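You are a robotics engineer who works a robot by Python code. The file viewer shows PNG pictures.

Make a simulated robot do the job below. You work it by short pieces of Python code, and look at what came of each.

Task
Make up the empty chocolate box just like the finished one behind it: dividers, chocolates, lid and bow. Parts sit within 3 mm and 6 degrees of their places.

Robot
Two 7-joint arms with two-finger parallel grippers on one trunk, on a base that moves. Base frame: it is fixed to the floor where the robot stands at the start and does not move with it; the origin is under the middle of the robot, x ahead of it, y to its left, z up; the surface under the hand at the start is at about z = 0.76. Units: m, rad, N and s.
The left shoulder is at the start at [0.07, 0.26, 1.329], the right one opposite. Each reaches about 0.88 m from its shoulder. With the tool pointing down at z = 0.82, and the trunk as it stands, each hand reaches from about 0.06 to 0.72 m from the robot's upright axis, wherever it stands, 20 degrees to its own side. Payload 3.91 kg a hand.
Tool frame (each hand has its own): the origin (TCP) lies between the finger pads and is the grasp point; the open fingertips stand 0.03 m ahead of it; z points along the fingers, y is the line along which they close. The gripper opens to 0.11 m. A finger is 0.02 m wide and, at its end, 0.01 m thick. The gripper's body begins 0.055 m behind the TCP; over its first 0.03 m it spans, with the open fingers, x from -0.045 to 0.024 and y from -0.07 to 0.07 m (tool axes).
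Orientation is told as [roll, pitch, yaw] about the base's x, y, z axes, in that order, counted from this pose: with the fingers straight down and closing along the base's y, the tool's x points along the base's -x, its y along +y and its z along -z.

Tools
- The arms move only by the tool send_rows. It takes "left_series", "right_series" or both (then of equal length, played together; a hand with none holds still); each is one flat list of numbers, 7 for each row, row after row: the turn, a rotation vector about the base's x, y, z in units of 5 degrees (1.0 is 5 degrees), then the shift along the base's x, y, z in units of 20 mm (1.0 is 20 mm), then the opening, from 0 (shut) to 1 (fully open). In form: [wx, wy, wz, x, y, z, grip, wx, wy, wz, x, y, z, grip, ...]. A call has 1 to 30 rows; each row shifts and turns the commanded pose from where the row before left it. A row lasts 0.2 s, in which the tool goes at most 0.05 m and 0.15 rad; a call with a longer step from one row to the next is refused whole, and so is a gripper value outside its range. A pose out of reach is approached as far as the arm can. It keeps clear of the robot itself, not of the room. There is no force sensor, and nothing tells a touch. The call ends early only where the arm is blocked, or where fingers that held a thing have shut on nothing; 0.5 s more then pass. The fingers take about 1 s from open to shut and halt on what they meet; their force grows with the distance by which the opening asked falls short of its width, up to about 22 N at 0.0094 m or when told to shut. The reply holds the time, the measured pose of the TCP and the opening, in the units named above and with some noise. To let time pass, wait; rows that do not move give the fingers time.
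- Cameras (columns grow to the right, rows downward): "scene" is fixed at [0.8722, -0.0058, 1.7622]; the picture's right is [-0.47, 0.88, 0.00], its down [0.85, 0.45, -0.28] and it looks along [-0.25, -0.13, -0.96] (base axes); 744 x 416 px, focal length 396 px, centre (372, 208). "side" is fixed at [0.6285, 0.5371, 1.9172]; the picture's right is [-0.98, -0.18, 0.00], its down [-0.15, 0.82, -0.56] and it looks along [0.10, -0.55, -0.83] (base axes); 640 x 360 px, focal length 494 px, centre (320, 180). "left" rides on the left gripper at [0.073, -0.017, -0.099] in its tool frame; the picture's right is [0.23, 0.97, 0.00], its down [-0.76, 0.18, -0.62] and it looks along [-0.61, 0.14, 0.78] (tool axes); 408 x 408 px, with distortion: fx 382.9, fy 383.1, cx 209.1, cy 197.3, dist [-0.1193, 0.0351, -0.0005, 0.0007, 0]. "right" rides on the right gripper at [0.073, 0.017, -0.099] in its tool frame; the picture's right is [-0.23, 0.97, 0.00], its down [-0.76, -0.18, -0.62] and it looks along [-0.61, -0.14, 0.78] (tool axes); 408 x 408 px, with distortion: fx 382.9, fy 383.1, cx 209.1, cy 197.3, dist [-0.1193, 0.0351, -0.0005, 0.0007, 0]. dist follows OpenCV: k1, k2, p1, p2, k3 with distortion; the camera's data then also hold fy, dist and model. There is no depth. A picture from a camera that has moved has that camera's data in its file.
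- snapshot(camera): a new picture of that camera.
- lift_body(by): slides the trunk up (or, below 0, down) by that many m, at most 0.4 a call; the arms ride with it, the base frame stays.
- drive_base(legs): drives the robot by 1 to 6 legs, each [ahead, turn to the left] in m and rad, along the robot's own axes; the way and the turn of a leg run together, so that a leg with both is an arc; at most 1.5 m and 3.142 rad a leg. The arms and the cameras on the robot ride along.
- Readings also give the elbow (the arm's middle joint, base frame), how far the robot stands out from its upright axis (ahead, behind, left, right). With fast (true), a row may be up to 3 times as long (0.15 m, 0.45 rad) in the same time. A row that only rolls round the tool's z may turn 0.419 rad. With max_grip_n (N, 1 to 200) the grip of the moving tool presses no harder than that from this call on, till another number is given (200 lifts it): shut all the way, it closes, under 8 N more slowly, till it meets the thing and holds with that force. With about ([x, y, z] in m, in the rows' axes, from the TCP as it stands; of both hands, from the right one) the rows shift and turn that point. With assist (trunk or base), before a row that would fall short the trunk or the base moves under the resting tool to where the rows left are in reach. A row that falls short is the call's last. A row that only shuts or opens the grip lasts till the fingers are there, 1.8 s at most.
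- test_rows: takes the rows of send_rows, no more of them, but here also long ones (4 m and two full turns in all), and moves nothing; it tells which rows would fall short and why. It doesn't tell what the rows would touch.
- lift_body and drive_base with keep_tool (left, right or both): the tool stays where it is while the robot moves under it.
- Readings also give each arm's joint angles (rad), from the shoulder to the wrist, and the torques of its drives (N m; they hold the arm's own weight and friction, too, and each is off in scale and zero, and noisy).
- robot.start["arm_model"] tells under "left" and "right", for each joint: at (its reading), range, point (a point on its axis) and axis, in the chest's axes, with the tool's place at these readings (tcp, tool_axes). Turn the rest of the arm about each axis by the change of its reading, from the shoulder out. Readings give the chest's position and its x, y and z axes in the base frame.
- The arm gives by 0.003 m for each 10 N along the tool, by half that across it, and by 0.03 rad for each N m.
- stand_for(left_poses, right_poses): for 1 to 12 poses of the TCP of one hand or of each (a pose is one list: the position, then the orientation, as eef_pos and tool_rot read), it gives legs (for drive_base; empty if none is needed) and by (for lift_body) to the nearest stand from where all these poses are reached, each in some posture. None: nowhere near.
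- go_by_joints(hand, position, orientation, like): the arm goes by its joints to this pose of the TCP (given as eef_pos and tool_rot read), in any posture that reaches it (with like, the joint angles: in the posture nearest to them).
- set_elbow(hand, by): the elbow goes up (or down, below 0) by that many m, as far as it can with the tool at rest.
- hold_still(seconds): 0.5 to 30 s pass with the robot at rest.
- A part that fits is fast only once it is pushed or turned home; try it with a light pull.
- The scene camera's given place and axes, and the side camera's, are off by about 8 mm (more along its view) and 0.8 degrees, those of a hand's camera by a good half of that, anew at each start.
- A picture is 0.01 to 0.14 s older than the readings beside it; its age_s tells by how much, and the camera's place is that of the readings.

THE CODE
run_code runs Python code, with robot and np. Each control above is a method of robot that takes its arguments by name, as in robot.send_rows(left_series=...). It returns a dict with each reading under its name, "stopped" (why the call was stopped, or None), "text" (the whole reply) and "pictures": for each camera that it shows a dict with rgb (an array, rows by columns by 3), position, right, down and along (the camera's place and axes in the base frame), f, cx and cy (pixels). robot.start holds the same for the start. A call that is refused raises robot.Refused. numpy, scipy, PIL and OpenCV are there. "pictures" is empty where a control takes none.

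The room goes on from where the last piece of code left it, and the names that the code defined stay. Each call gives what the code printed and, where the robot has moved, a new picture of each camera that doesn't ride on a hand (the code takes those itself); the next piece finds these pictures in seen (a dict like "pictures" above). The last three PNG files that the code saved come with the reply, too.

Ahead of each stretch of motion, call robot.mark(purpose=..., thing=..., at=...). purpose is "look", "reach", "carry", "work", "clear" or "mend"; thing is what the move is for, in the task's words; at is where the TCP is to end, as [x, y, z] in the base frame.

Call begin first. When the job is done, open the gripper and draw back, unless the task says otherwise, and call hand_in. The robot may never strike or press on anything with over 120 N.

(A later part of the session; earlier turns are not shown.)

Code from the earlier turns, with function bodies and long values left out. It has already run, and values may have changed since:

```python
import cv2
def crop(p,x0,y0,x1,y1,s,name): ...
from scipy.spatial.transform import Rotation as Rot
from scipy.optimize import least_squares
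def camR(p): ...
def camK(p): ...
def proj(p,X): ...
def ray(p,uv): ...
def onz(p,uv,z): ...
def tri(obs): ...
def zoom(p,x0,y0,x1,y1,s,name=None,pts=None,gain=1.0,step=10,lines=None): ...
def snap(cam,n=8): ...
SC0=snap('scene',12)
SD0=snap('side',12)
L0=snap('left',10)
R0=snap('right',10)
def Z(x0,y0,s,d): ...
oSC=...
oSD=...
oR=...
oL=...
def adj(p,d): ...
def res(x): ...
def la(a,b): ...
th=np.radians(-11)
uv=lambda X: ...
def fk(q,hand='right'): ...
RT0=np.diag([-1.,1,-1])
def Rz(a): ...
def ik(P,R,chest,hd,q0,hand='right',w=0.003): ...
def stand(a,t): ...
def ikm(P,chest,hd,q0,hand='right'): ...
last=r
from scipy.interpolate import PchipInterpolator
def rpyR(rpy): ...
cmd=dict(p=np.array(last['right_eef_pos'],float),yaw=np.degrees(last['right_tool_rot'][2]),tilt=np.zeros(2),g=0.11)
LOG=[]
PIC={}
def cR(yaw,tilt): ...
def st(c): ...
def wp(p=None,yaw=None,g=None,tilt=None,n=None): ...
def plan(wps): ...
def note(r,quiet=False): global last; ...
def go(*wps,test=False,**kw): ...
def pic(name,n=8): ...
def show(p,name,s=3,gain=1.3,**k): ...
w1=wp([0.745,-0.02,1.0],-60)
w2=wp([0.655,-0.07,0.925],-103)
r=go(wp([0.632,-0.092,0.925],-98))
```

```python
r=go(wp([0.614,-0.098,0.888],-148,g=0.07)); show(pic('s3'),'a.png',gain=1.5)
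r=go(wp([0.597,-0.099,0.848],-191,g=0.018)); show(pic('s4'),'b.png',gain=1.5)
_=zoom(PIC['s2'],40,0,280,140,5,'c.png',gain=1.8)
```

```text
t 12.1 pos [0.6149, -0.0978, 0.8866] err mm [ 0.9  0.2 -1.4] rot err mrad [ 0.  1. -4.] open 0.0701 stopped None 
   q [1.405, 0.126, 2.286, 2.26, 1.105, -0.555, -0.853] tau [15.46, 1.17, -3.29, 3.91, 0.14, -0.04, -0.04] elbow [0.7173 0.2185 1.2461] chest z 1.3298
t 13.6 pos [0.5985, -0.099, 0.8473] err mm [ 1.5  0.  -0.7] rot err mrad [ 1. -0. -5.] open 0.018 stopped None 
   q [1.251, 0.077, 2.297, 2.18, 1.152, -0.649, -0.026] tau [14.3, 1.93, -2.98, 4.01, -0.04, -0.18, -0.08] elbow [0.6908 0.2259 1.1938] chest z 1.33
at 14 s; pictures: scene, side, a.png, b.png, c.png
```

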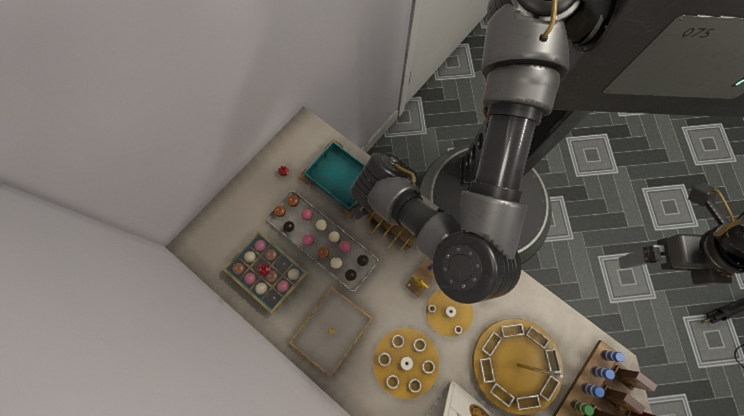

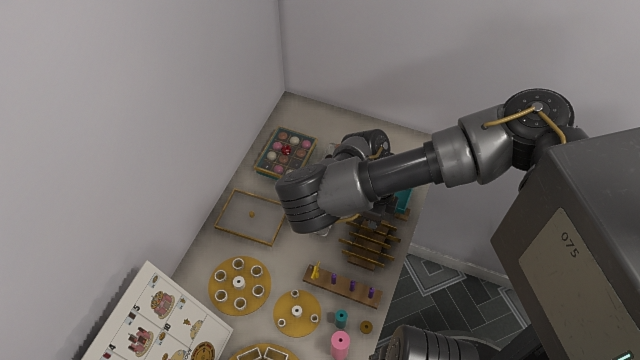

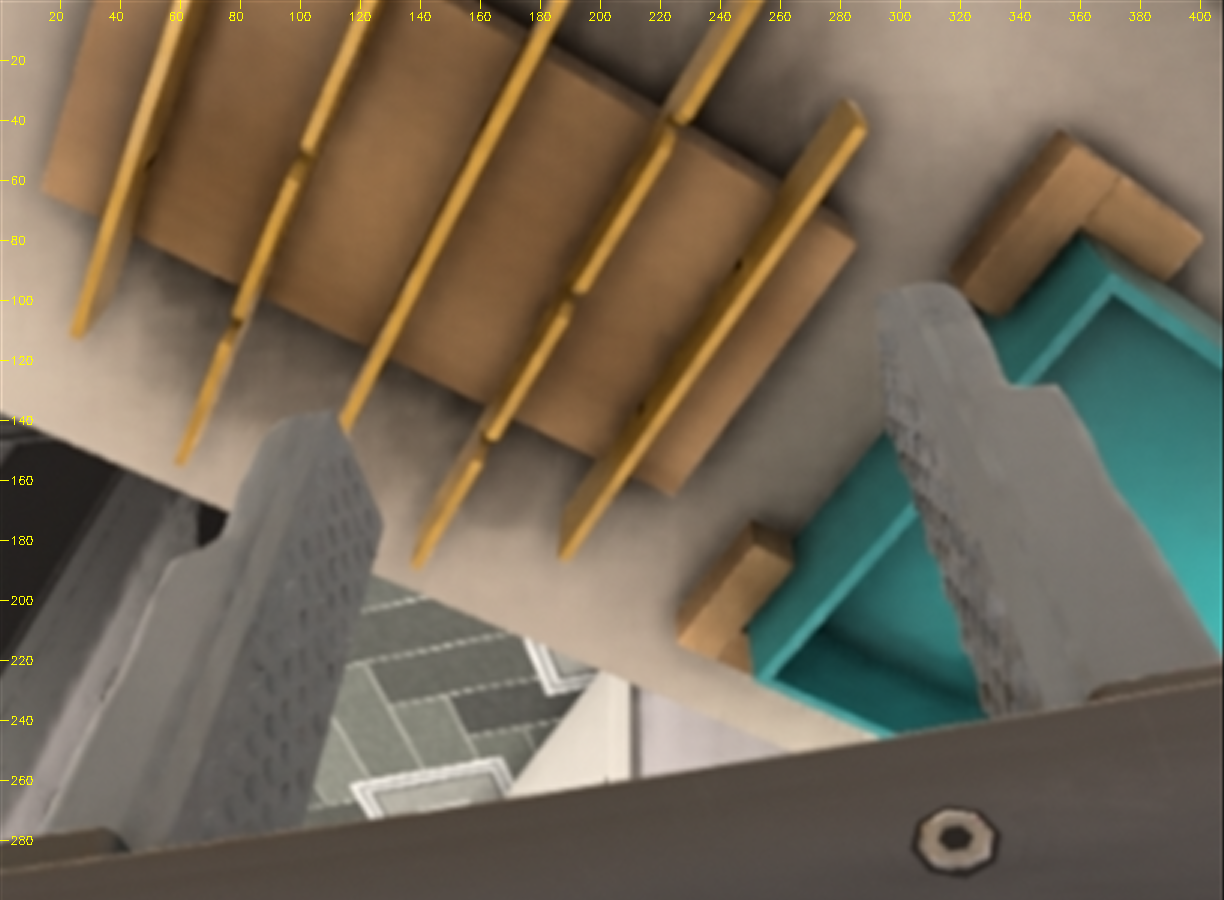

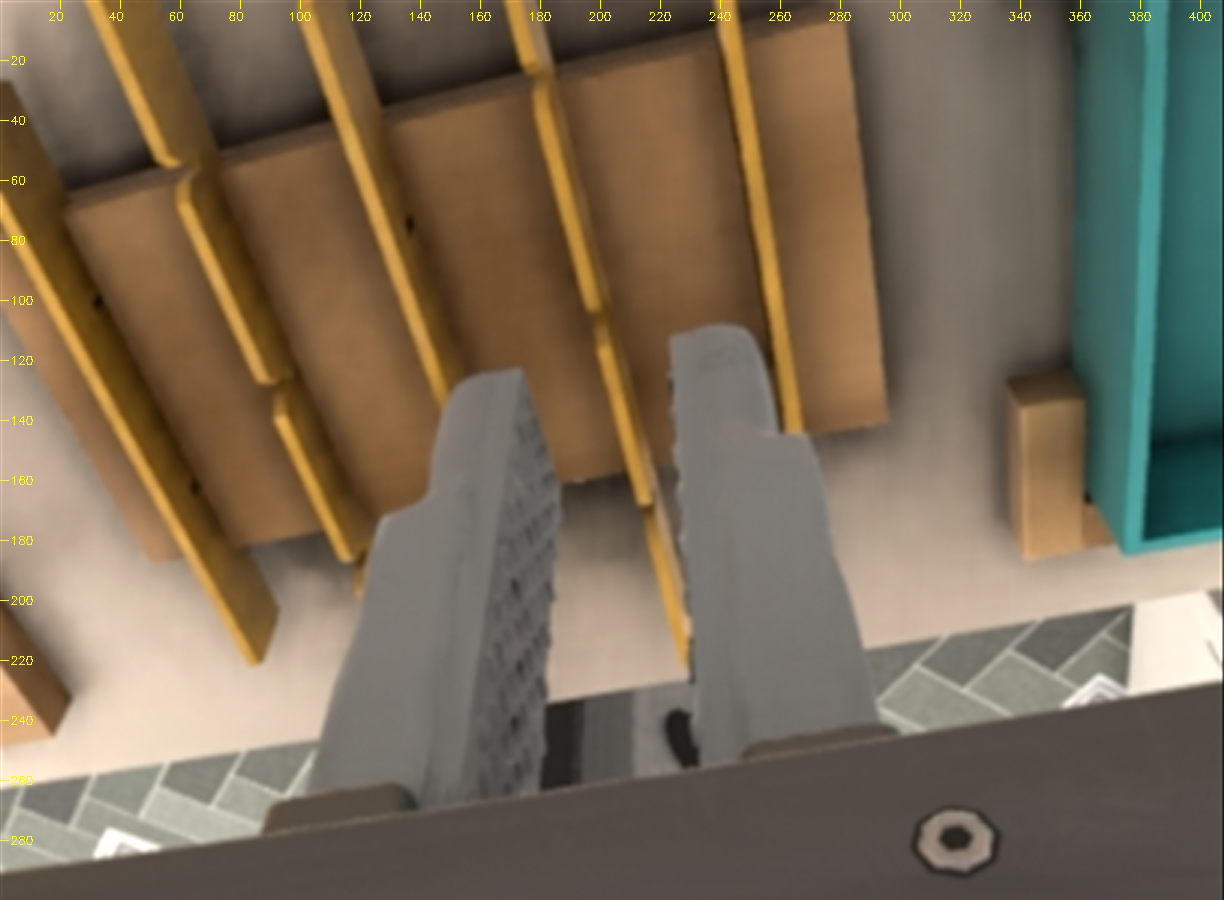

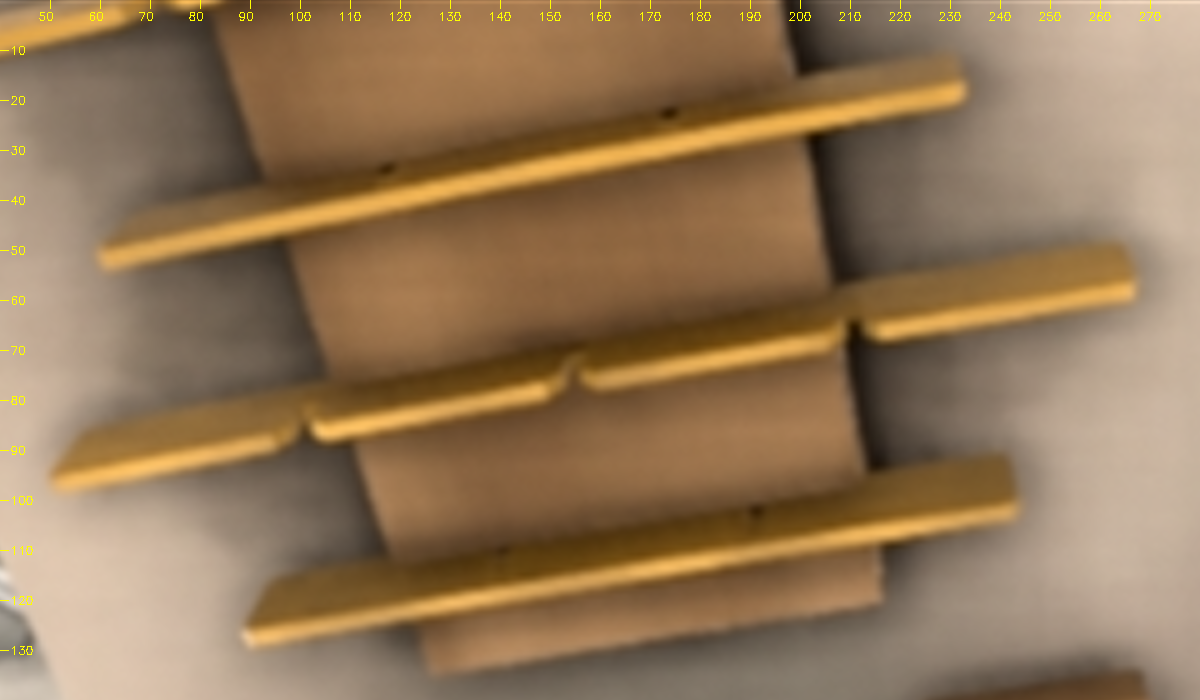

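```python
R0['r']={k:v for k,v in robot.start.items() if k not in('pictures','arm_model')}; PIC['R0']=R0
for n,p in PIC.items():
    Rt=rpyR(p['r']['right_tool_rot']).as_matrix()@RT0
    print(n,np.round(Rt.T@(p['position']-p['r']['right_eef_pos'])*1000,2),np.round((camR(p)@Rt).ravel(),4))
zoom(PIC['s3'],200,20,408,250,5.5,'a.png',gain=1.7)
zoom(PIC['s4'],130,0,408,230,5,'b.png',gain=1.7)
_=zoom(PIC['s2'],80,120,290,280,6,'c.png',gain=1.9)
```

```text
s0 [ 72.82  18.84 -98.36] [-0.2284  0.9736  0.0024 -0.7615 -0.1771 -0.6235 -0.6066 -0.1443  0.7818]
s1 [ 72.96  16.7  -98.33] [-0.2245  0.9745 -0.002  -0.7625 -0.177  -0.6223 -0.6068 -0.1381  0.7828]
s2 [ 72.28  16.37 -98.52] [-2.273e-01  9.738e-01  4.000e-04 -7.627e-01 -1.778e-01 -6.218e-01
 -6.054e-01 -1.417e-01  7.832e-01]
s3 [ 73.55  18.11 -98.99] [-2.285e-01  9.735e-01  4.000e-04 -7.612e-01 -1.784e-01 -6.235e-01
 -6.069e-01 -1.428e-01  7.818e-01]
s4 [ 72.88  17.2  -98.22] [-0.2283  0.9736 -0.0013 -0.7604 -0.1791 -0.6243 -0.608  -0.1416  0.7812]
R0 [ 74.78  16.38 -99.12] [-0.2281  0.9736 -0.0016 -0.7613 -0.1793 -0.6231 -0.607  -0.1409  0.7821]
at 14 s; pictures: a.png, b.png, c.png
```

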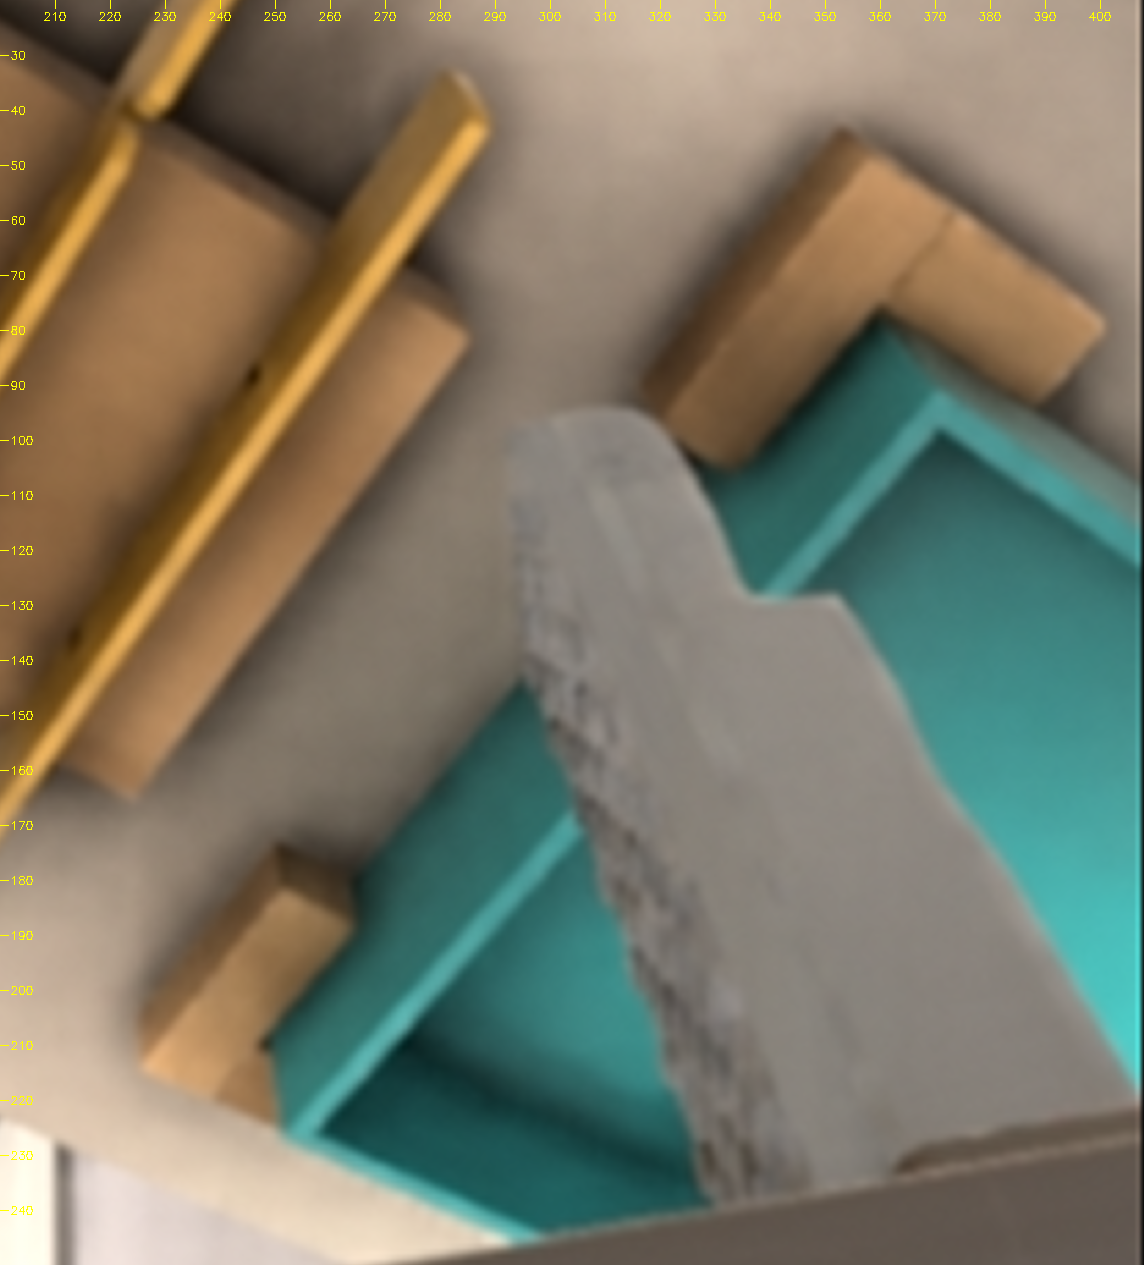

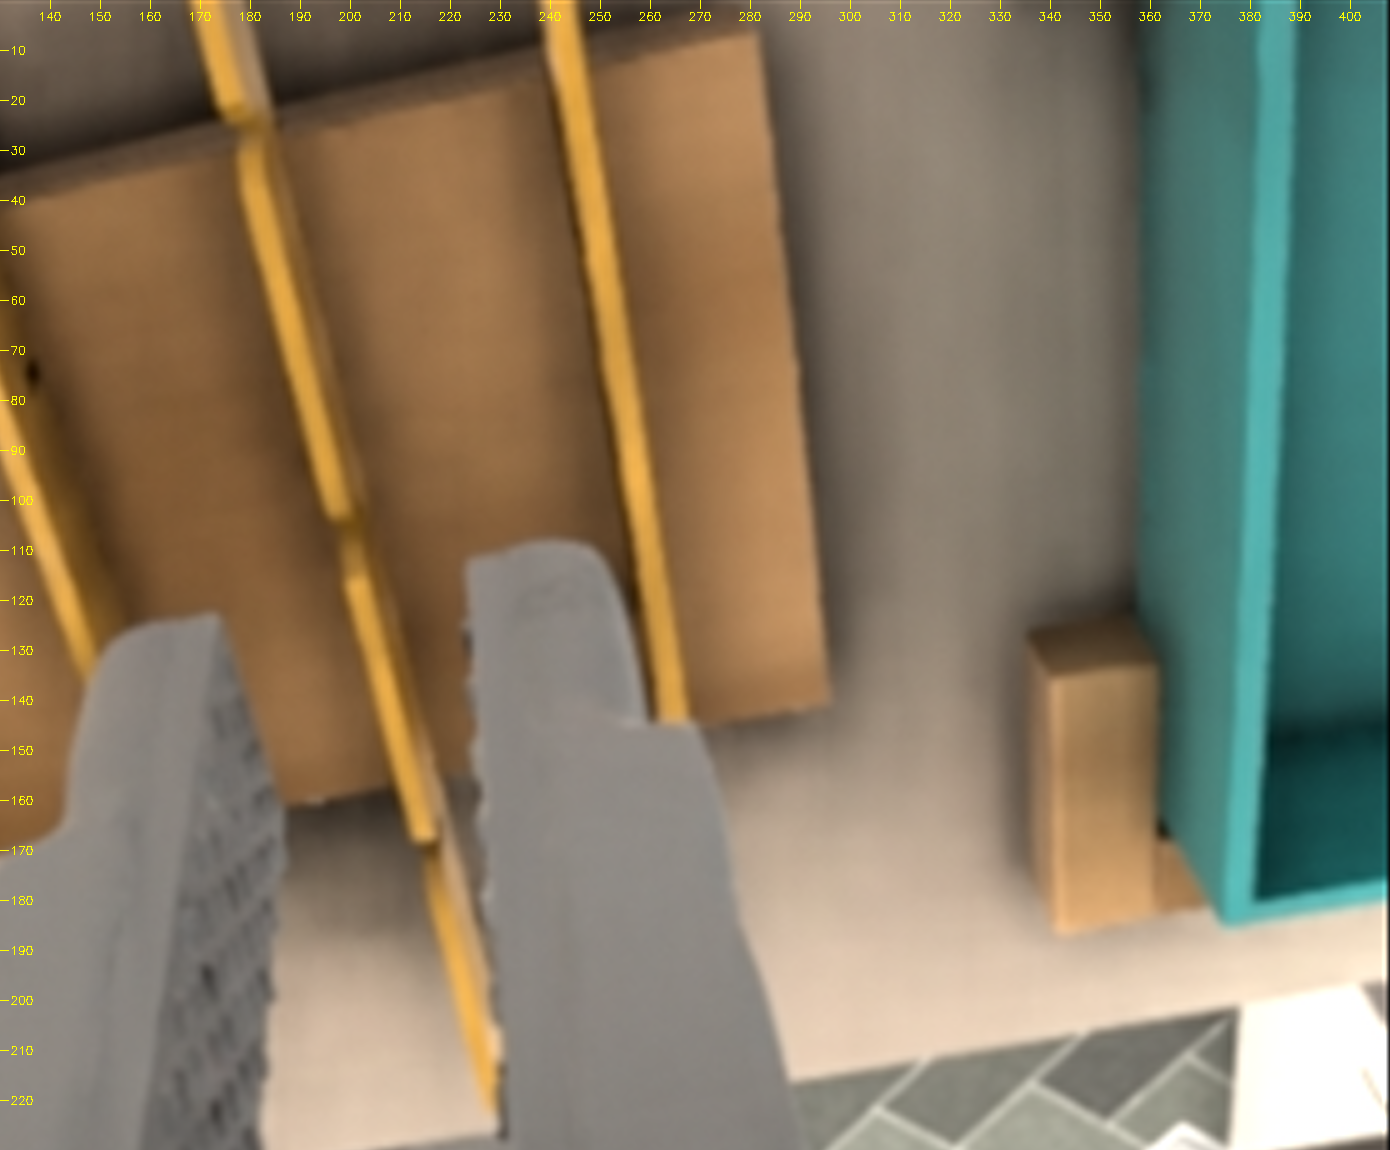

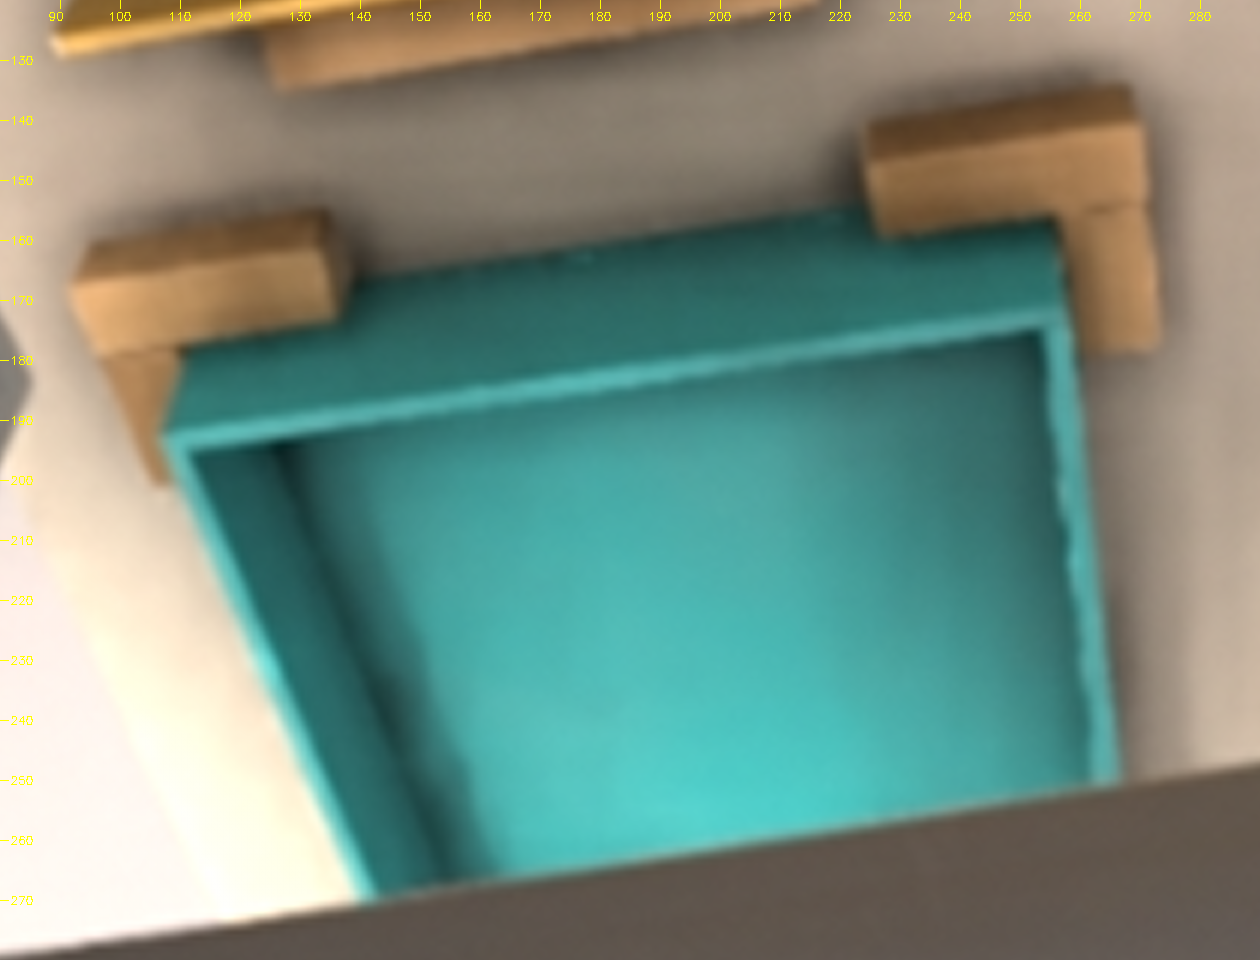

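```python
HE_p=np.array([0.073,0.017,-0.0987]); al=np.array([-0.6071,-0.1417,0.7819]); al/=np.linalg.norm(al); ri=np.array([al[1],-al[0],0]); ri/=np.linalg.norm(ri); HE_R=np.array([ri,np.cross(al,ri),al])
def toolof(p):
    Rt=camR(p).T@HE_R; return p['position']-Rt@HE_p,Rt
def terr(p):
    P,Rt=toolof(p); c=p['cmd']; return np.r_[(P-c[:3])*1000,(Rot.from_matrix(Rt@RT0)*cR(c[3],c[4:6]).inv()).as_rotvec()*1000]
for n,p in PIC.items():
    if 'cmd' in p: print(n,np.round(terr(p),1))
OB={}
OB['R0']=oR
OB['s1']=Z(0,0,3,dict(A5=(521,296),B5=(657,362),A4=(452,449),B4=(589,479),A3=(406,527),B3=(536,571),A2=(353,615),B2=(478,662),A1=(321,699),B1=(431,758),A0=(271,773),D3f=(359,122),D2f=(262,182),D1f=(292,291),D0f=(205,338),Kfm=(138,336),Lnp=(979,129),Lnm=(762,469),Lfm=(1131,627),Fnp=(694,645)))
OB['s2']={**Z(40,0,5,dict(D2n=(100,262),D2f=(967,90),D1n=(54,484),D1f=(1137,290),D0n=(245,639),D0f=(1019,510),Knm=(431,677),Kfm=(884,602),N1n=(304,437),N1c=(569,387),N1f=(852,336),H0f=(756,512),H2f=(670,114),H2n=(388,168))),
 **Z(80,120,6,dict(Xnp=(161,434),Xfp=(1066,309),Inp=(191,451),Ifp=(1042,328),C1=(70,286),C2=(330,246),C3=(339,320),C4=(868,161),C5=(1143,120),C6=(1160,348),C7=(879,238))),**Z(0,0,3,dict(A2=(1055,546),A1=(1055,671)))}
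OB['s3']={**Z(200,20,5.5,dict(D0f=(481,122),Kfm=(470,340),Knm=(134,801),Xnp=(280,1137),Xfp=(941,390),Inp=(318,1130),Ifp=(939,429),C1=(140,1071),C2=(284,890),C3=(354,922),C5=(873,160),C6=(1106,326),C7=(735,472),H0f=(253,377))),
 **Z(0,0,3,dict(D0n=(564,559),D1n=(417,567),D3n=(179,464),D4n=(76,338),Knp=(42,191),N1n=(485,449),N1c=(574,303),N1f=(676,134),N3n=(232,329),N3c=(302,164),H4n=(151,164)))}
OB['s4']={**Z(130,0,5,dict(Kfm=(759,33),Knm=(832,704),Xnp=(1224,927),Inp=(1251,902),C1=(1057,935),C2=(1050,679),C3=(1157,662),N1f=(239,143),N1c=(347,549),N1n=(430,863),H2n=(33,373))),
 **Z(0,0,3,dict(D4n=(254,663),Knp=(154,563),Kfp=(66,212),N3n=(350,568),N3c=(274,398),N3f=(175,182),H4n=(195,488)))}
OB['SC']=oSC; OB['SD']=oSD; OB['L0']=oL
PIC['SC']=SC0;PIC['SD']=SD0;PIC['L0']=L0
del OB['s4']['H2n']; OB['s4']['H2f']=np.array([136.6,74.6])
vn=list(OB); names=sorted({n for v in vn for n in OB[v] if sum(n in OB[w] for w in vn)>1})
X0=np.array([tri([(PIC[v],OB[v][n]) for v in vn if n in OB[v]])[0] for n in names])
nv=len(vn)
def res(x,rep=False):
    X=x[6+6*nv:].reshape(-1,3); he=x[:6]; r=[he/np.array([.003,.003,.005,.006,.006,.006])]
    for i,v in enumerate(vn):
        d=x[6+6*i:12+6*i]; hand=PIC[v]['cam']=='right'
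        q=adj(PIC[v],d+he*hand); ids=[j for j,n in enumerate(names) if n in OB[v]]
        e=proj(q,X[ids])-np.array([OB[v][names[j]] for j in ids]); sg=np.array([1.0 if names[j][0] in 'ABbf' and hand else 0.4 for j in ids])
        r.append((e/sg[:,None]).ravel())
        r.append(d/(np.array([.0004]*3+[.001]*3) if hand else np.array([.005,.005,.008,.009,.009,.009])))
        if rep: print(v,np.round(d*1000,1),'rms',np.round(np.sqrt((e**2).mean()),2),[(names[j],np.round(a,1)) for j,a in zip(ids,e) if np.abs(a).max()>0.9])
    return np.concatenate(r)
s=least_squares(res,np.r_[np.zeros(6+6*nv),X0.ravel()],loss='soft_l1',x_scale=1e-3)
res(s.x,True); C=np.linalg.inv(s.jac.T@s.jac); print('he',np.round(s.x[:6]*1000,2),np.round(np.sqrt(np.diag(C))[:6]*1000,2))
HE=s.x[:6].copy(); DV={v:s.x[6+6*i:12+6*i] for i,v in enumerate(vn)}
W=dict(zip(names,s.x[6+6*nv:].reshape(-1,3)))
for n in names: print(n,np.round(W[n]*1000,1),uv(W[n])*1000)
def toolcam(): 
    q={k:R0[k] for k in('f','fy','cx','cy','dist')}; q.update(position=HE_p,right=HE_R[0],down=HE_R[1],along=HE_R[2]); return adj(q,HE)
for g,pts in [(0.018,[(173.8,122.6),(223.2,111.6),(187,172)]),(0.07,[(111,137),(292.3,98.5),(127.5,175)]),(0.11,[(66.5,147.5),(345.3,88.5),(85,184),(346,133)])]:
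    print(g,np.round(onz(toolcam(),pts,0.03)*1000,1))
```

```text
s0 [-0.5  1.4 -0.3 -0.5  0.2 -1.1]
s1 [ 1.4  0.8 -0.8 -2.2  1.8 -3.9]
s2 [ 1.7 -0.2 -0.7  0.7 -3.2 -1.6]
s3 [ 1.9 -0.3 -1.1  0.7  1.6 -5.2]
s4 [ 1.2 -0.2 -1.1  0.3  1.4 -5.7]
R0 [-0.   0.1 -0.  -0.2 -0.1  0.1] rms 0.25 []
s1 [-0.1  0.   0.  -0.1 -0.2 -0.2] rms 0.32 []
s2 [ 0.1 -0.3 -0.   0.5 -0.2  0.5] rms 0.39 [('C2', array([-1. ,  0.7])), ('C5', array([-0.2,  1.1])), ('D0n', array([ 0.9, -0.1])), ('N1f', array([1. , 0.1]))]
s3 [-0.1 -0.1  0.4  0.   0.4  0.2] rms 0.34 [('N1c', array([-1. ,  0.7])), ('N3n', array([ 0.1, -1.2]))]
s4 [ 0.1  0.2 -0.4 -0.3  0.  -0.7] rms 0.25 []
SC [-3.3 -0.8 -2.1  6.8 10.5  0.3] rms 0.33 [('Fnp', array([-0.4, -0.9])), ('Kfp', array([-1.3, -0.9])), ('Knp', array([0.4, 0.9]))]
SD [ 2.3 -0.5 -6.2  3.5  5.  -2.2] rms 0.41 [('Kfp', array([2.3, 2.1]))]
L0 [ 7.2 -0.3 12.9  8.8 -5.4  5.4] rms 2.15 [('Kfp', array([ -0.6, -12.5]))]
he [ 1.89 -1.64 -2.48 -6.74  1.08 -2.37] [0.79 2.29 2.85 2.78 2.35 2.33]
A0 [ 684.6 -331.8  777.5] [ 735.4 -195.1  777.5]
A1 [ 699.9 -281.5  776.2] [ 740.7 -142.8  776.2]
A2 [ 706.3 -234.3  776.1] [738.  -95.2 776.1]
A3 [ 718.1 -189.   775.6] [740.9 -48.5 775.6]
A4 [ 727.  -154.6  774.4] [743.2 -13.1 774.4]
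A5 [737.  -97.  771.5] [742.   45.4 771.5]
B0 [ 724.4 -347.9  777.5] [ 777.5 -203.3  777.5]
B1 [ 748.6 -307.2  772.2] [ 793.4 -158.7  772.2]
B2 [ 755.6 -244.5  775.8] [788.3 -95.9 775.8]
B3 [ 766.3 -193.8  777.8] [789.2 -44.  777.8]
B4 [ 773.9 -151.5  777.8] [788.6  -1.  777.8]
B5 [ 783.3 -106.2  771.9] [789.2  45.2 771.9]
C1 [ 512.1 -148.5  769.3] [531.  -48.  769.3]
C2 [ 548.2 -154.9  770.9] [567.7 -47.5 770.9]
C3 [ 544.  -166.6  768.7] [565.8 -59.7 768.7]
C5 [ 653.9 -177.7  768. ] [675.7 -49.6 768. ]
C6 [ 646.9 -212.6  767.6] [675.6 -85.3 767.6]
C7 [ 616.2 -183.2  765.4] [639.8 -62.2 765.4]
D0f [ 645.3 -134.4  778.5] [659.1  -8.8 778.5]
D0n [ 536.4 -112.   780.4] [547.9  -7.6 780.4]
D1f [ 669.6 -110.7  778.4] [678.4  19.2 778.4]
D1n [523.2 -81.  779.6] [529.   20.4 779.6]
D2f [657.1 -79.4 778.4] [660.2  47.4 778.4]
D2n [546.8 -57.3 779.7] [547.7  48.1 779.7]
D3f [681.3 -55.5 778.1] [679.4  75.5 778.1]
D3n [534.4 -25.7 780. ] [529.5  76.7 780. ]
D4f [667.6 -24.5 777.8] [660.  103.3 777.8]
D4n [559.   -2.4 780.4] [549.2 104.3 780.4]
Ffm [ 919.4 -391.   785.5] [ 977.1 -208.4  785.5]
Ffp [ 951.5 -225.6  792.7] [977.  -39.9 792.7]
Fnm [ 795.4 -363.9  788.7] [ 850.2 -205.4  788.7]
Fnp [ 828.4 -202.7  787.7] [851.9 -40.9 787.7]
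H0f [ 609.6 -125.7  768.7] [622.4  -7.1 768.7]
H2f [619.5 -71.6 764.4] [621.8  47.9 764.4]
H4n [594.9 -11.5 771.4] [586.2 102.2 771.4]
Ifp [ 634.5 -191.6  784.7] [659.4 -67.  784.7]
Inp [ 525.3 -167.   788.9] [547.5 -63.7 788.9]
Kfm [ 621.1 -146.7  767.4] [637.7 -25.5 767.4]
Kfp [644.2  -9.  746.4] [634.1 114.  746.4]
Knm [ 552.8 -132.7  768.3] [568.  -24.8 768.3]
Knp [582.   10.1 768.1] [569.4 121.  768.1]
Lfm [ 992.5 -159.4  770.4] [1004.6   32.9  770.4]
Lfp [1012.1  -34.9  770.3] [1000.1  158.9  770.3]
Lnm [ 829.7 -133.5  771.9] [839.9  27.3 771.9]
Lnp [849.6  -9.3 767.4] [835.8 152.9 767.4]
N1c [596.2 -95.5 780.4] [603.4  20.  780.4]
N1f [ 633.6 -103.1  780. ] [641.6  19.7 780. ]
N1n [559.8 -88.  781.1] [566.3  20.4 781.1]
N3c [607.3 -41.  780.2] [604.   75.7 780.2]
N3n [571.2 -33.  780.3] [567.   76.6 780.3]
Xfm [ 607.7 -343.9  787.7] [ 662.1 -221.6  787.7]
Xfp [ 638.7 -188.1  787. ] [662.8 -62.8 787. ]
Xnm [ 490.  -319.1  789.1] [ 541.9 -219.7  789.1]
Xnp [ 520.9 -164.2  786.6] [542.7 -61.8 786.6]
bow [ 622.4 -401.9  767. ] [ 687.6 -275.8  767. ]
fbow [ 873.1 -296.   798.9] [ 913.5 -123.9  798.9]
knob [921.2 -83.5 781. ] [920.2  93.8 781. ]
0.018 [[ 11.6  -9.   30. ]
 [ 11.8  10.1  30. ]
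 [-11.6 -10.   30. ]]
0.07 [[ 11.3 -34.7  30. ]
 [ 11.5  35.7  30. ]
 [ -7.4 -34.7  30. ]]
0.11 [[ 11.1 -54.1  30. ]
 [ 11.4  55.1  30. ]
 [ -7.7 -54.4  30. ]
 [ -7.4  55.   30. ]]
at 14 s; pictures: none, as the robot has not moved
```

```python
from scipy.ndimage import map_coordinates, gaussian_filter1d
OB['L0'].pop('Kfp',None)
def gmask(g,held=None):
    tc=toolcam(); m=np.zeros((408,408),np.uint8)
    for sg in(-1,1):
        for (za,zb,w) in[(0.0335,0.012,0.0125),(0.018,-0.04,0.0185)]:
            P=np.array([[x,sg*(g/2+y),z] for x in(-.011,.012) for y in(-0.0005,w) for z in(za,zb)])
            cv2.fillConvexPoly(m,cv2.convexHull(np.round(proj(tc,P)).astype(np.int32)),1)
    if held is not None: cv2.fillConvexPoly(m,cv2.convexHull(np.round(proj(tc,held)).astype(np.int32)),1)
    cv2.fillConvexPoly(m,np.array([[0,283],[408,220],[408,408],[0,408]]),1)
    m=cv2.dilate(m,np.ones((9,9),np.uint8)); m[:4]=1;m[:,:4]=1;m[:,-5:]=1
    return m
def findedge(p,A,B,mask,rad=2.0,sign=0,ch=None,step=4,thr=2.0,trim=0.002):
    """subpixel edge points near the projected segment A-B; sign>0: brighter toward side vector"""
    A=np.array(A);B=np.array(B); L=np.linalg.norm(B-A)
    ts=np.linspace(trim/L,1-trim/L,max(3,int(L/0.0025))); X=A+np.outer(ts,B-A)
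    c=(X-p['position'])@camR(p).T; okk=(c[:,2]>0.03)&(np.abs(c[:,0]/c[:,2])<0.7)&(np.abs(c[:,1]/c[:,2])<0.7)
    q=proj(p,X); q2=proj(p,X+(B-A)/L*1e-3); out=[]; ss=np.arange(-rad-2,rad+2.01,0.25)
    for t,x,a,b,o in zip(ts,X,q,q2,okk):
        if not o or not(0<=a[0]<407 and 0<=a[1]<407) or mask[int(a[1]+.5),int(a[0]+.5)]: continue
        d=(b-a)/np.linalg.norm(b-a); n=np.array([-d[1],d[0]])
        if not np.isscalar(sign):
            if (proj(p,x+np.array(sign)*1e-3)[0]-a)@n<0: n=-n
        P=a+np.outer(ss,n); pr=np.stack([map_coordinates(p['f32'][:,:,k],[P[:,1],P[:,0]],order=1,mode='nearest')+map_coordinates(p['f32'][:,:,k],[P[:,1]+d[1],P[:,0]+d[0]],order=1,mode='nearest')+map_coordinates(p['f32'][:,:,k],[P[:,1]-d[1],P[:,0]-d[0]],order=1,mode='nearest') for k in range(3)],1)/3
        g=gaussian_filter1d(pr,2.5,axis=0,order=1)*4
        g=np.linalg.norm(g,axis=1) if ch is None else g@np.array(ch)
        ii=np.where(np.abs(ss)<=rad)[0]; i=ii[np.argmax(g[ii])]
        if i in(ii[0],ii[-1]) or g[i]<thr: continue
        o=ss[i]+0.25*0.5*(g[i-1]-g[i+1])/(g[i-1]-2*g[i]+g[i+1])
        out.append((t,*(a+o*n),*n))
    return np.array(out).reshape(-1,5)
def rect(cx,cy,yaw,a,b,z):
    c,s_=np.cos(yaw),np.sin(yaw); u=np.array([c,s_,0]); v=np.array([-s_,c,0]); o=np.array([cx,cy,z])
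    P=[o-a*u-b*v,o+a*u-b*v,o+a*u+b*v,o-a*u+b*v]
    return [(P[i],P[(i+1)%4],n) for i,n in enumerate([v,-u,-v,u])]  # m, f, p, n sides with inward normals
M=dict(bx=0.5644,by=-0.2538,byaw=th,ba=0.060,bb=0.079,bt=0.003,bz=0.7875,kx=0.601,ky=-0.0683,kyaw=th-0.004,ka=0.035,kb=0.073,kz=0.768,dt=0.0012,dz=0.7797,dL=0.075,dS=0.056)
for i in range(5):
    c=(W[f'D{i}n']+W[f'D{i}f'])/2; M.update({f'd{i}x':c[0],f'd{i}y':c[1],f'd{i}yaw':th-0.007})
def edges(M):
    E={}
    for k,e in enumerate(rect(M['bx'],M['by'],M['byaw'],M['ba'],M['bb'],M['bz'])): E['bo',k]=e
    for k,e in enumerate(rect(M['bx'],M['by'],M['byaw'],M['ba']-M['bt'],M['bb']-M['bt'],M['bz'])): E['bi',k]=(e[0],e[1],-e[2])
    for k,e in enumerate(rect(M['kx'],M['ky'],M['kyaw'],M['ka'],M['kb'],M['kz'])): E['k',k]=e
    for i in range(5):
        for k,e in enumerate(rect(M[f'd{i}x'],M[f'd{i}y'],M[f'd{i}yaw'],M['dL'] if i%2 else M['dS'],M['dt'],M['dz'])): E[f'd{i}',k]=e
    return E
def cam(v): return adj(PIC[v],DV.get(v,np.zeros(6))+HE)
def collect(v,objs,rad=2.0,held=None):
    p=cam(v); m=gmask(PIC[v]['r']['right_opening'],held); O={}
    for key,(A,B,n) in edges(M).items():
        if key[0] not in objs: continue
        facing=(p['position']-A)@n<0
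        if key[0]=='bo': ch=[0,.7,.7] if facing else [-1,.5,.3]
        elif key[0]=='bi': ch=[0,.7,.7]
        elif key[0]=='k': ch=[.8,.4,-.3] if facing else [.6,0,-1]
        else: ch=[.8,.5,-.3] if facing else [.7,.3,-1]
        if key[0]=='bo' and facing and abs((p['position']-A)@n)<0.015: continue
        o=findedge(p,A,B,m,rad,n,ch,trim=0.0008 if(key[0][0]=='d' and key[1]%2) else 0.003)
        if len(o): O[key]=o
    return O
TIPS=[(0.018,(173.8,122.6),1,-1),(0.018,(223.2,111.6),1,1),(0.07,(111,137),1,-1),(0.07,(292.3,98.5),1,1),(0.07,(127.5,175),-1,-1),(0.07,(295.6,143),-1,1),(0.11,(66.5,147.5),1,-1),(0.11,(345.3,88.5),1,1),(0.11,(85,184),-1,-1),(0.11,(346,133),-1,1)]
EO={}
def fit(keys=None,rep=True):
    global HE
    vs=list(EO); keys=keys or list(M); nv=len(vs); m0=np.array([M[k] for k in keys])
    tc0={k:R0[k] for k in('f','fy','cx','cy','dist')}; tc0.update(position=HE_p,right=HE_R[0],down=HE_R[1],along=HE_R[2])
    def res(x,rep=False):
        he=x[:6]; Mx={**M,**dict(zip(keys,x[8+6*nv:]))}; E=edges(Mx); r=[he/np.array([.003,.003,.005,.006,.006,.006]),(x[8+6*nv:]-m0)/0.02,x[6:8]/0.001]
        e=proj(adj(tc0,he),[[sx*(0.0097+x[6]),sy*(g/2+x[7]),0.03] for g,_,sx,sy in TIPS])-np.array([t[1] for t in TIPS]); r.append(e.ravel()/0.8)
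        if rep: print('tips',np.round(np.sqrt((e**2).mean()),2),x[6:8])
        for i,v in enumerate(vs):
            d=x[8+6*i:14+6*i]; q=adj(PIC[v],d+he); r.append(d/np.array([.0003]*3+[.0008]*3))
            X=np.vstack([E[k][0]+np.outer(o[:,0],E[k][1]-E[k][0]) for k,o in EO[v].items()]); O=np.vstack(list(EO[v].values()))
            w=np.concatenate([np.full(len(o),min(1,np.sqrt(5/len(o)))) for o in EO[v].values()])
            e=((proj(q,X)-O[:,1:3])*O[:,3:5]).sum(1); z=e/0.3
            r.append(w*z/(1+z*z/2)**0.25)
            if rep: print(v,len(e),np.round(d*1000,1),'med',np.round(np.median(np.abs(e)),2))
        return np.concatenate(r)
    s=least_squares(res,np.r_[HE,0,0,np.concatenate([DV.get(v,np.zeros(6)) for v in vs]),m0],x_scale=1e-3,max_nfev=15)
    HE=s.x[:6].copy(); DV.update({v:s.x[8+6*i:14+6*i] for i,v in enumerate(vs)}); M.update(zip(keys,s.x[8+6*nv:]))
    if rep:
        res(s.x,True); sd=np.sqrt(np.diag(np.linalg.inv(s.jac.T@s.jac))); print('HE',np.round(HE*1000,2),np.round(sd[:6]*1000,2))
        print({k:(round(float(np.degrees(M[k])),2) if 'yaw' in k else round(float(M[k])*1000,2),round(float(e)*1000,1)) for k,e in zip(keys,sd[8+6*nv:])})
ALL=['bo','bi','k']+[f'd{i}' for i in range(5)]
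for it in range(3):
    for v in['R0','s1','s2','s3','s4']: EO[v]=collect(v,ALL,2.5 if it==0 else 1.75)
    fit(rep=it==2)
def overlay(v,name,box=(0,0,408,300),s=3,extra=[],gain=1.6,objs=None):
    p=cam(v); Ls=[]
    for k,(A,B,n) in list(edges(M).items())+[(('x',0),(a,b,0)) for a,b in extra]:
        if objs is not None and k[0] not in objs+['x']: continue
        X=np.linspace(A,B,30); c=(X-p['position'])@camR(p).T; ok=(c[:,2]>0.03)&(np.abs(c[:,0]/c[:,2])<0.75)&(np.abs(c[:,1]/c[:,2])<0.75)
        if ok.sum()>1: Ls.append([X[ok][0],X[ok][-1]])
    return zoom(p,*box,s,name,gain=gain,step=20,lines=Ls)
overlay('s2','a.png');overlay('s4','b.png');_=overlay('R0','c.png',(200,0,408,110),6)
```

```text
tips 0.48 [4.55617464e-05 9.88429044e-04]
R0 236 [-0.1  0.1 -0.  -0.2 -0.2  0.1] med 0.12
s1 309 [-0.2  0.   0.1 -0.1 -0.3 -0. ] med 0.28
s2 613 [ 0.  -0.2 -0.4  0.1 -0.5  1.4] med 0.14
s3 592 [-0.  -0.1  0.5  0.2 -0.1  0.1] med 0.12
s4 472 [-0.   0.  -0.4  0.1  0.7 -1.4] med 0.14
HE [ 1.71  0.68 -5.27 -5.52  1.95 -0.07] [0.22 0.2  0.49 1.14 1.18 1.21]
{'bx': (563.84, 0.3), 'by': (-253.68, 0.3), 'byaw': (-11.55, 1.7), 'ba': (60.26, 0.1), 'bb': (79.08, 0.1), 'bt': (3.12, 0.1), 'bz': (789.65, 0.5), 'kx': (601.65, 0.3), 'ky': (-68.4, 0.2), 'kyaw': (-11.51, 1.8), 'ka': (35.41, 0.1), 'kb': (73.61, 0.2), 'kz': (771.25, 0.6), 'dt': (1.26, 0.0), 'dz': (783.06, 0.5), 'dL': (74.6, 0.2), 'dS': (55.84, 0.1), 'd0x': (590.66, 0.3), 'd0y': (-123.03, 0.2), 'd0yaw': (-11.54, 2.0), 'd1x': (596.26, 0.3), 'd1y': (-95.5, 0.2), 'd1yaw': (-11.52, 1.7), 'd2x': (602.04, 0.3), 'd2y': (-68.04, 0.2), 'd2yaw': (-11.53, 1.9), 'd3x': (607.37, 0.3), 'd3y': (-40.49, 0.2), 'd3yaw': (-11.43, 1.7), 'd4x': (613.63, 0.3), 'd4y': (-13.01, 0.3), 'd4yaw': (-11.61, 2.3)}
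at 14 s; pictures: a.png, b.png, c.png
```

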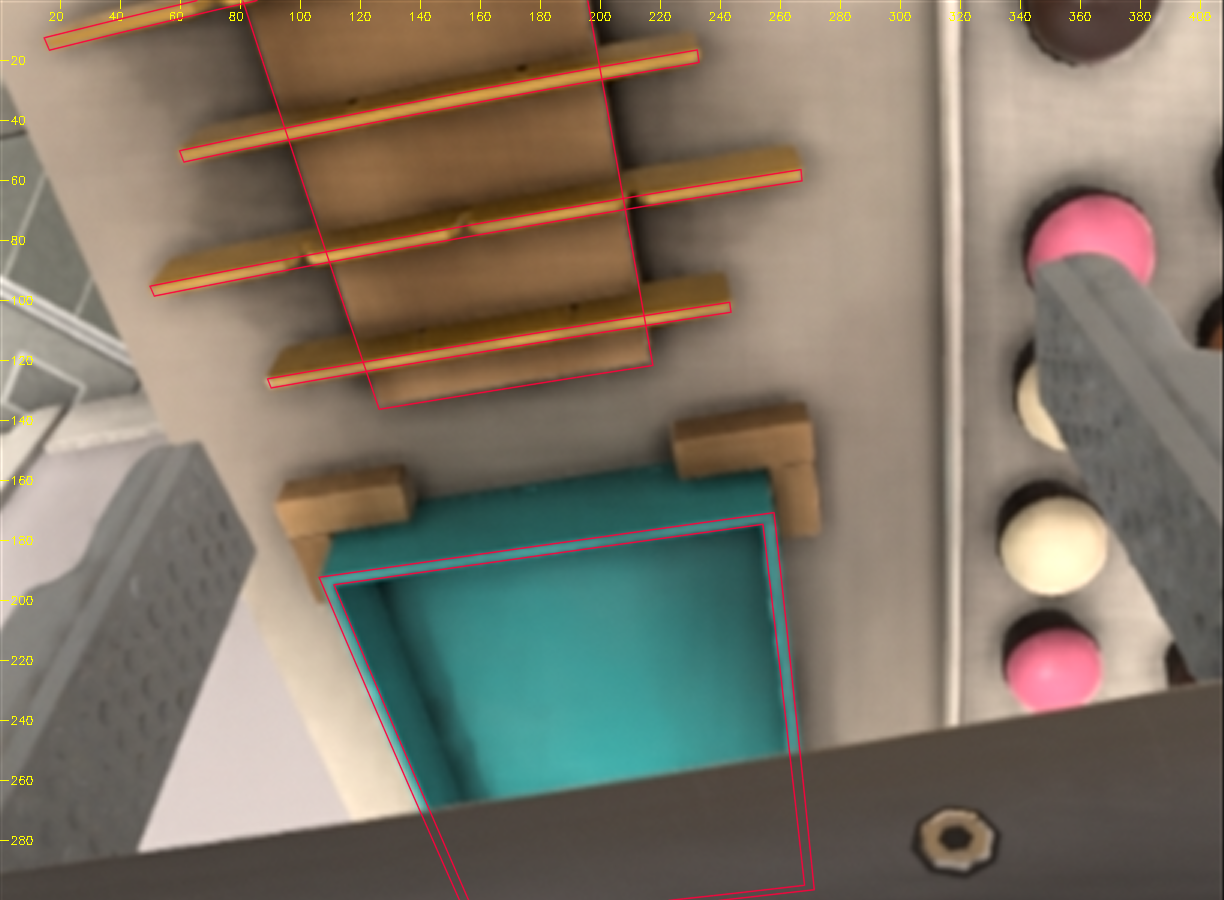

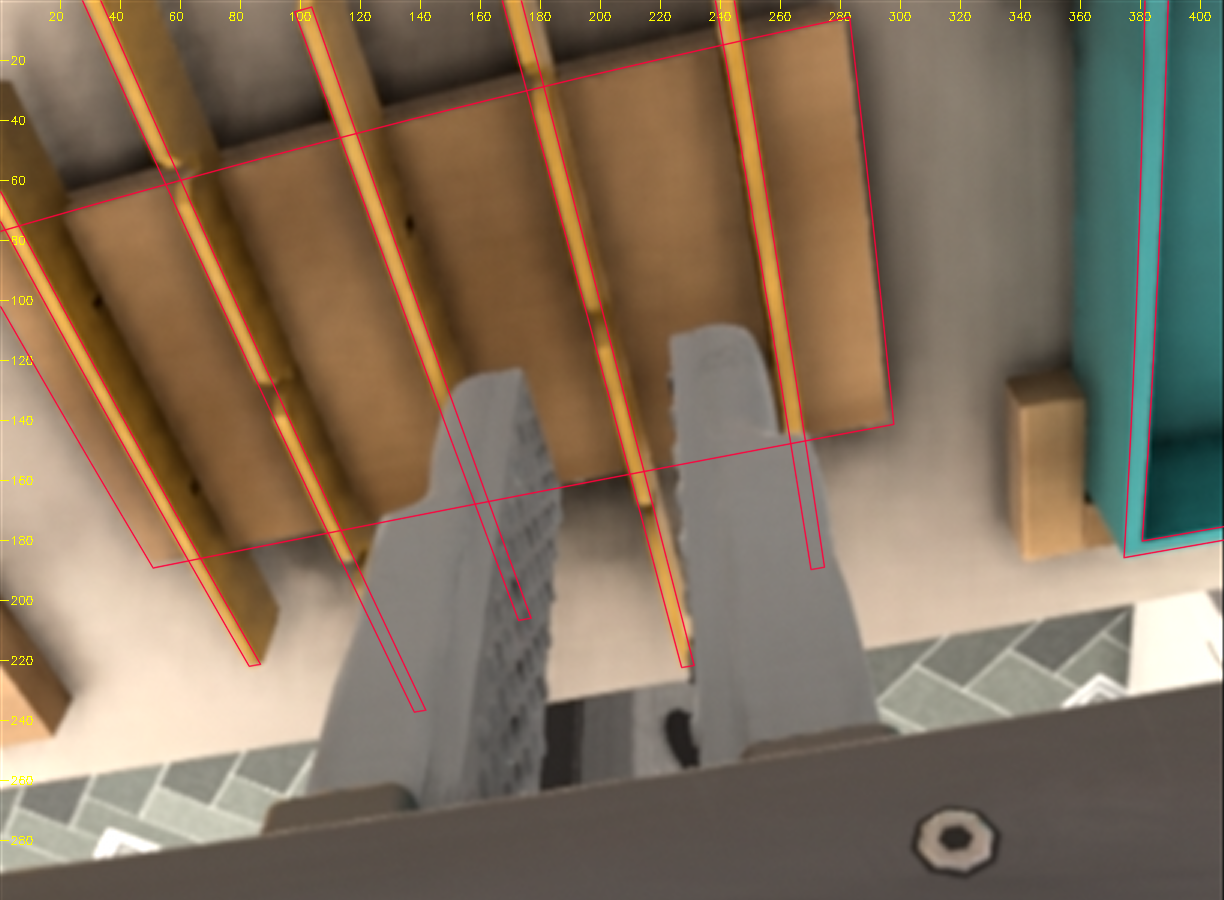

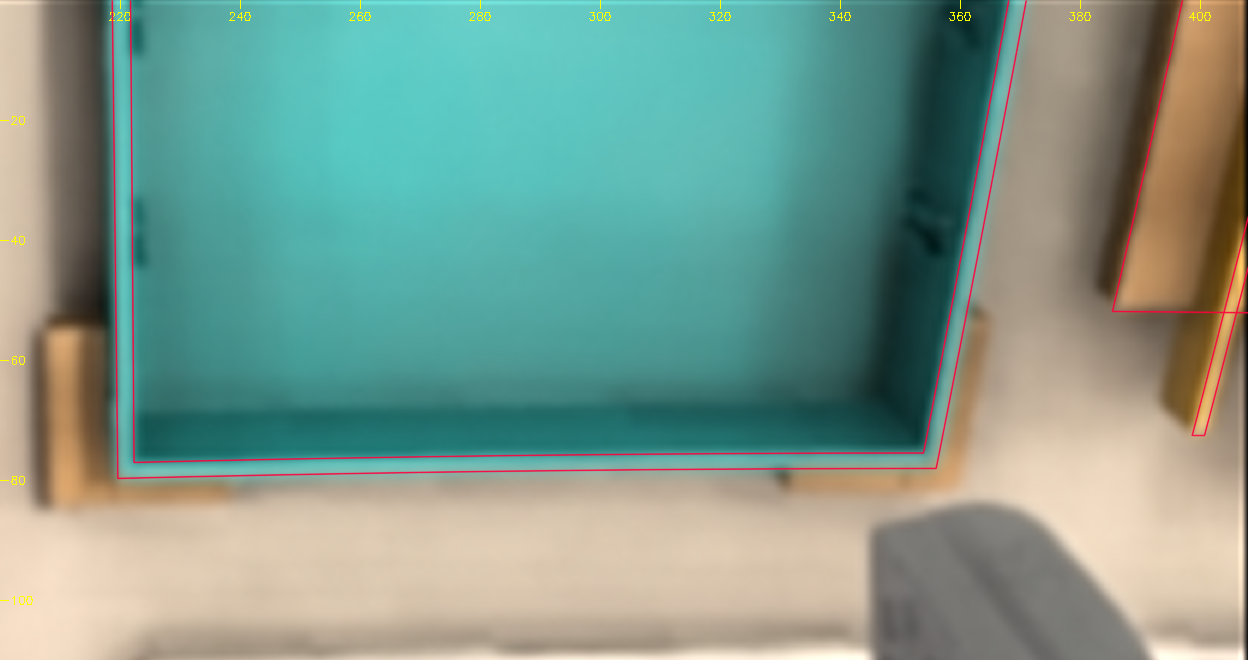

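```python
th=np.radians(-11.53); U=np.array([np.cos(th),np.sin(th),0]); V=np.array([-np.sin(th),np.cos(th),0]); TH=-11.53
def BC(): return np.array([M['bx'],M['by'],0])
def DC(i): return np.array([M[f'd{i}x'],M[f'd{i}y'],0])
def onpl(v,px,P,n):
    p=cam(v) if isinstance(v,str) else v; d=ray(p,px); t=((P-p['position'])@n)/(d@n); return p['position']+d*t[:,None]
def loc(X,o): X=np.atleast_2d(X)-o; return np.round(np.c_[X@U,X@V,X[:,2]]*1000,1)
print('D4 bottom, notch tops',loc(onpl('s4',[(92.7,201.7),(64.5,163),(32.5,100.5)],DC(4)-0.0012*V,V),DC(4)))
print('D0 bottom',loc(onpl('s2',[(241.6,90.6),(225,92.6),(105,113.5)],DC(0)+0.0012*V,V),DC(0)))
print('D1 bottom',loc(onpl('s2',[(264,48),(240,52),(75,82)],DC(1)+0.0012*V,V),DC(1)))
print('D3 bottom',loc(onpl('s4',[(50,2),(61,27)],DC(3)-0.0012*V,V),DC(3)))
print('table',loc(onpl('s2',[(180,160.3),(150,164.8)],BC()+0.079*V,V),BC()),loc(onpl('s4',[(358,50),(357.7,100)],BC()+0.079*V,V),BC()))
print('floor',loc(onpl('R0',[(300,68),(240,68.6)],BC()+0.057*U,U),BC()),loc(onpl('s4',[(395,145)],BC()-0.057*U,U),BC()))
print('guide',loc(onpl('R0',[(351,36),(357,42),(358.5,35),(352,32)],BC()+0.075*V,V),BC()))
zoom(PIC['s4'],0,0,130,230,6,'a.png',gain=1.8)
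zoom(PIC['s2'],320,50,408,245,6,'b.png',gain=1.5)
_=zoom(PIC['s1'],70,70,250,280,6,'c.png',gain=1.5)
```

```text
D4 bottom, notch tops [[-54.9  -1.2 765.8]
 [-19.4  -1.2 773.4]
 [ 19.3  -1.2 772.4]]
D0 bottom [[ 56.1   1.2 765.9]
 [ 44.    1.2 764.8]
 [-47.5   1.2 765.9]]
D1 bottom [[ 74.9   1.2 765.6]
 [ 58.4   1.2 765.9]
 [-60.9   1.2 765.9]]
D3 bottom [[ 60.4  -1.2 768. ]
 [ 48.9  -1.2 767.5]]
table [[ -1.7  79.  759. ]
 [-27.7  79.  759. ]] [[  3.9  79.  759. ]
 [-24.4  79.  758.3]]
floor [[ 57.   17.8 765.4]
 [ 57.  -54.  764.4]] [[-57.   57.2 760.4]]
guide [[ 20.6  75.  760.2]
 [ 20.9  75.  782.6]
 [ 12.9  75.  783.2]
 [ 15.7  75.  761.2]]
at 14 s; pictures: a.png, b.png, c.png
```

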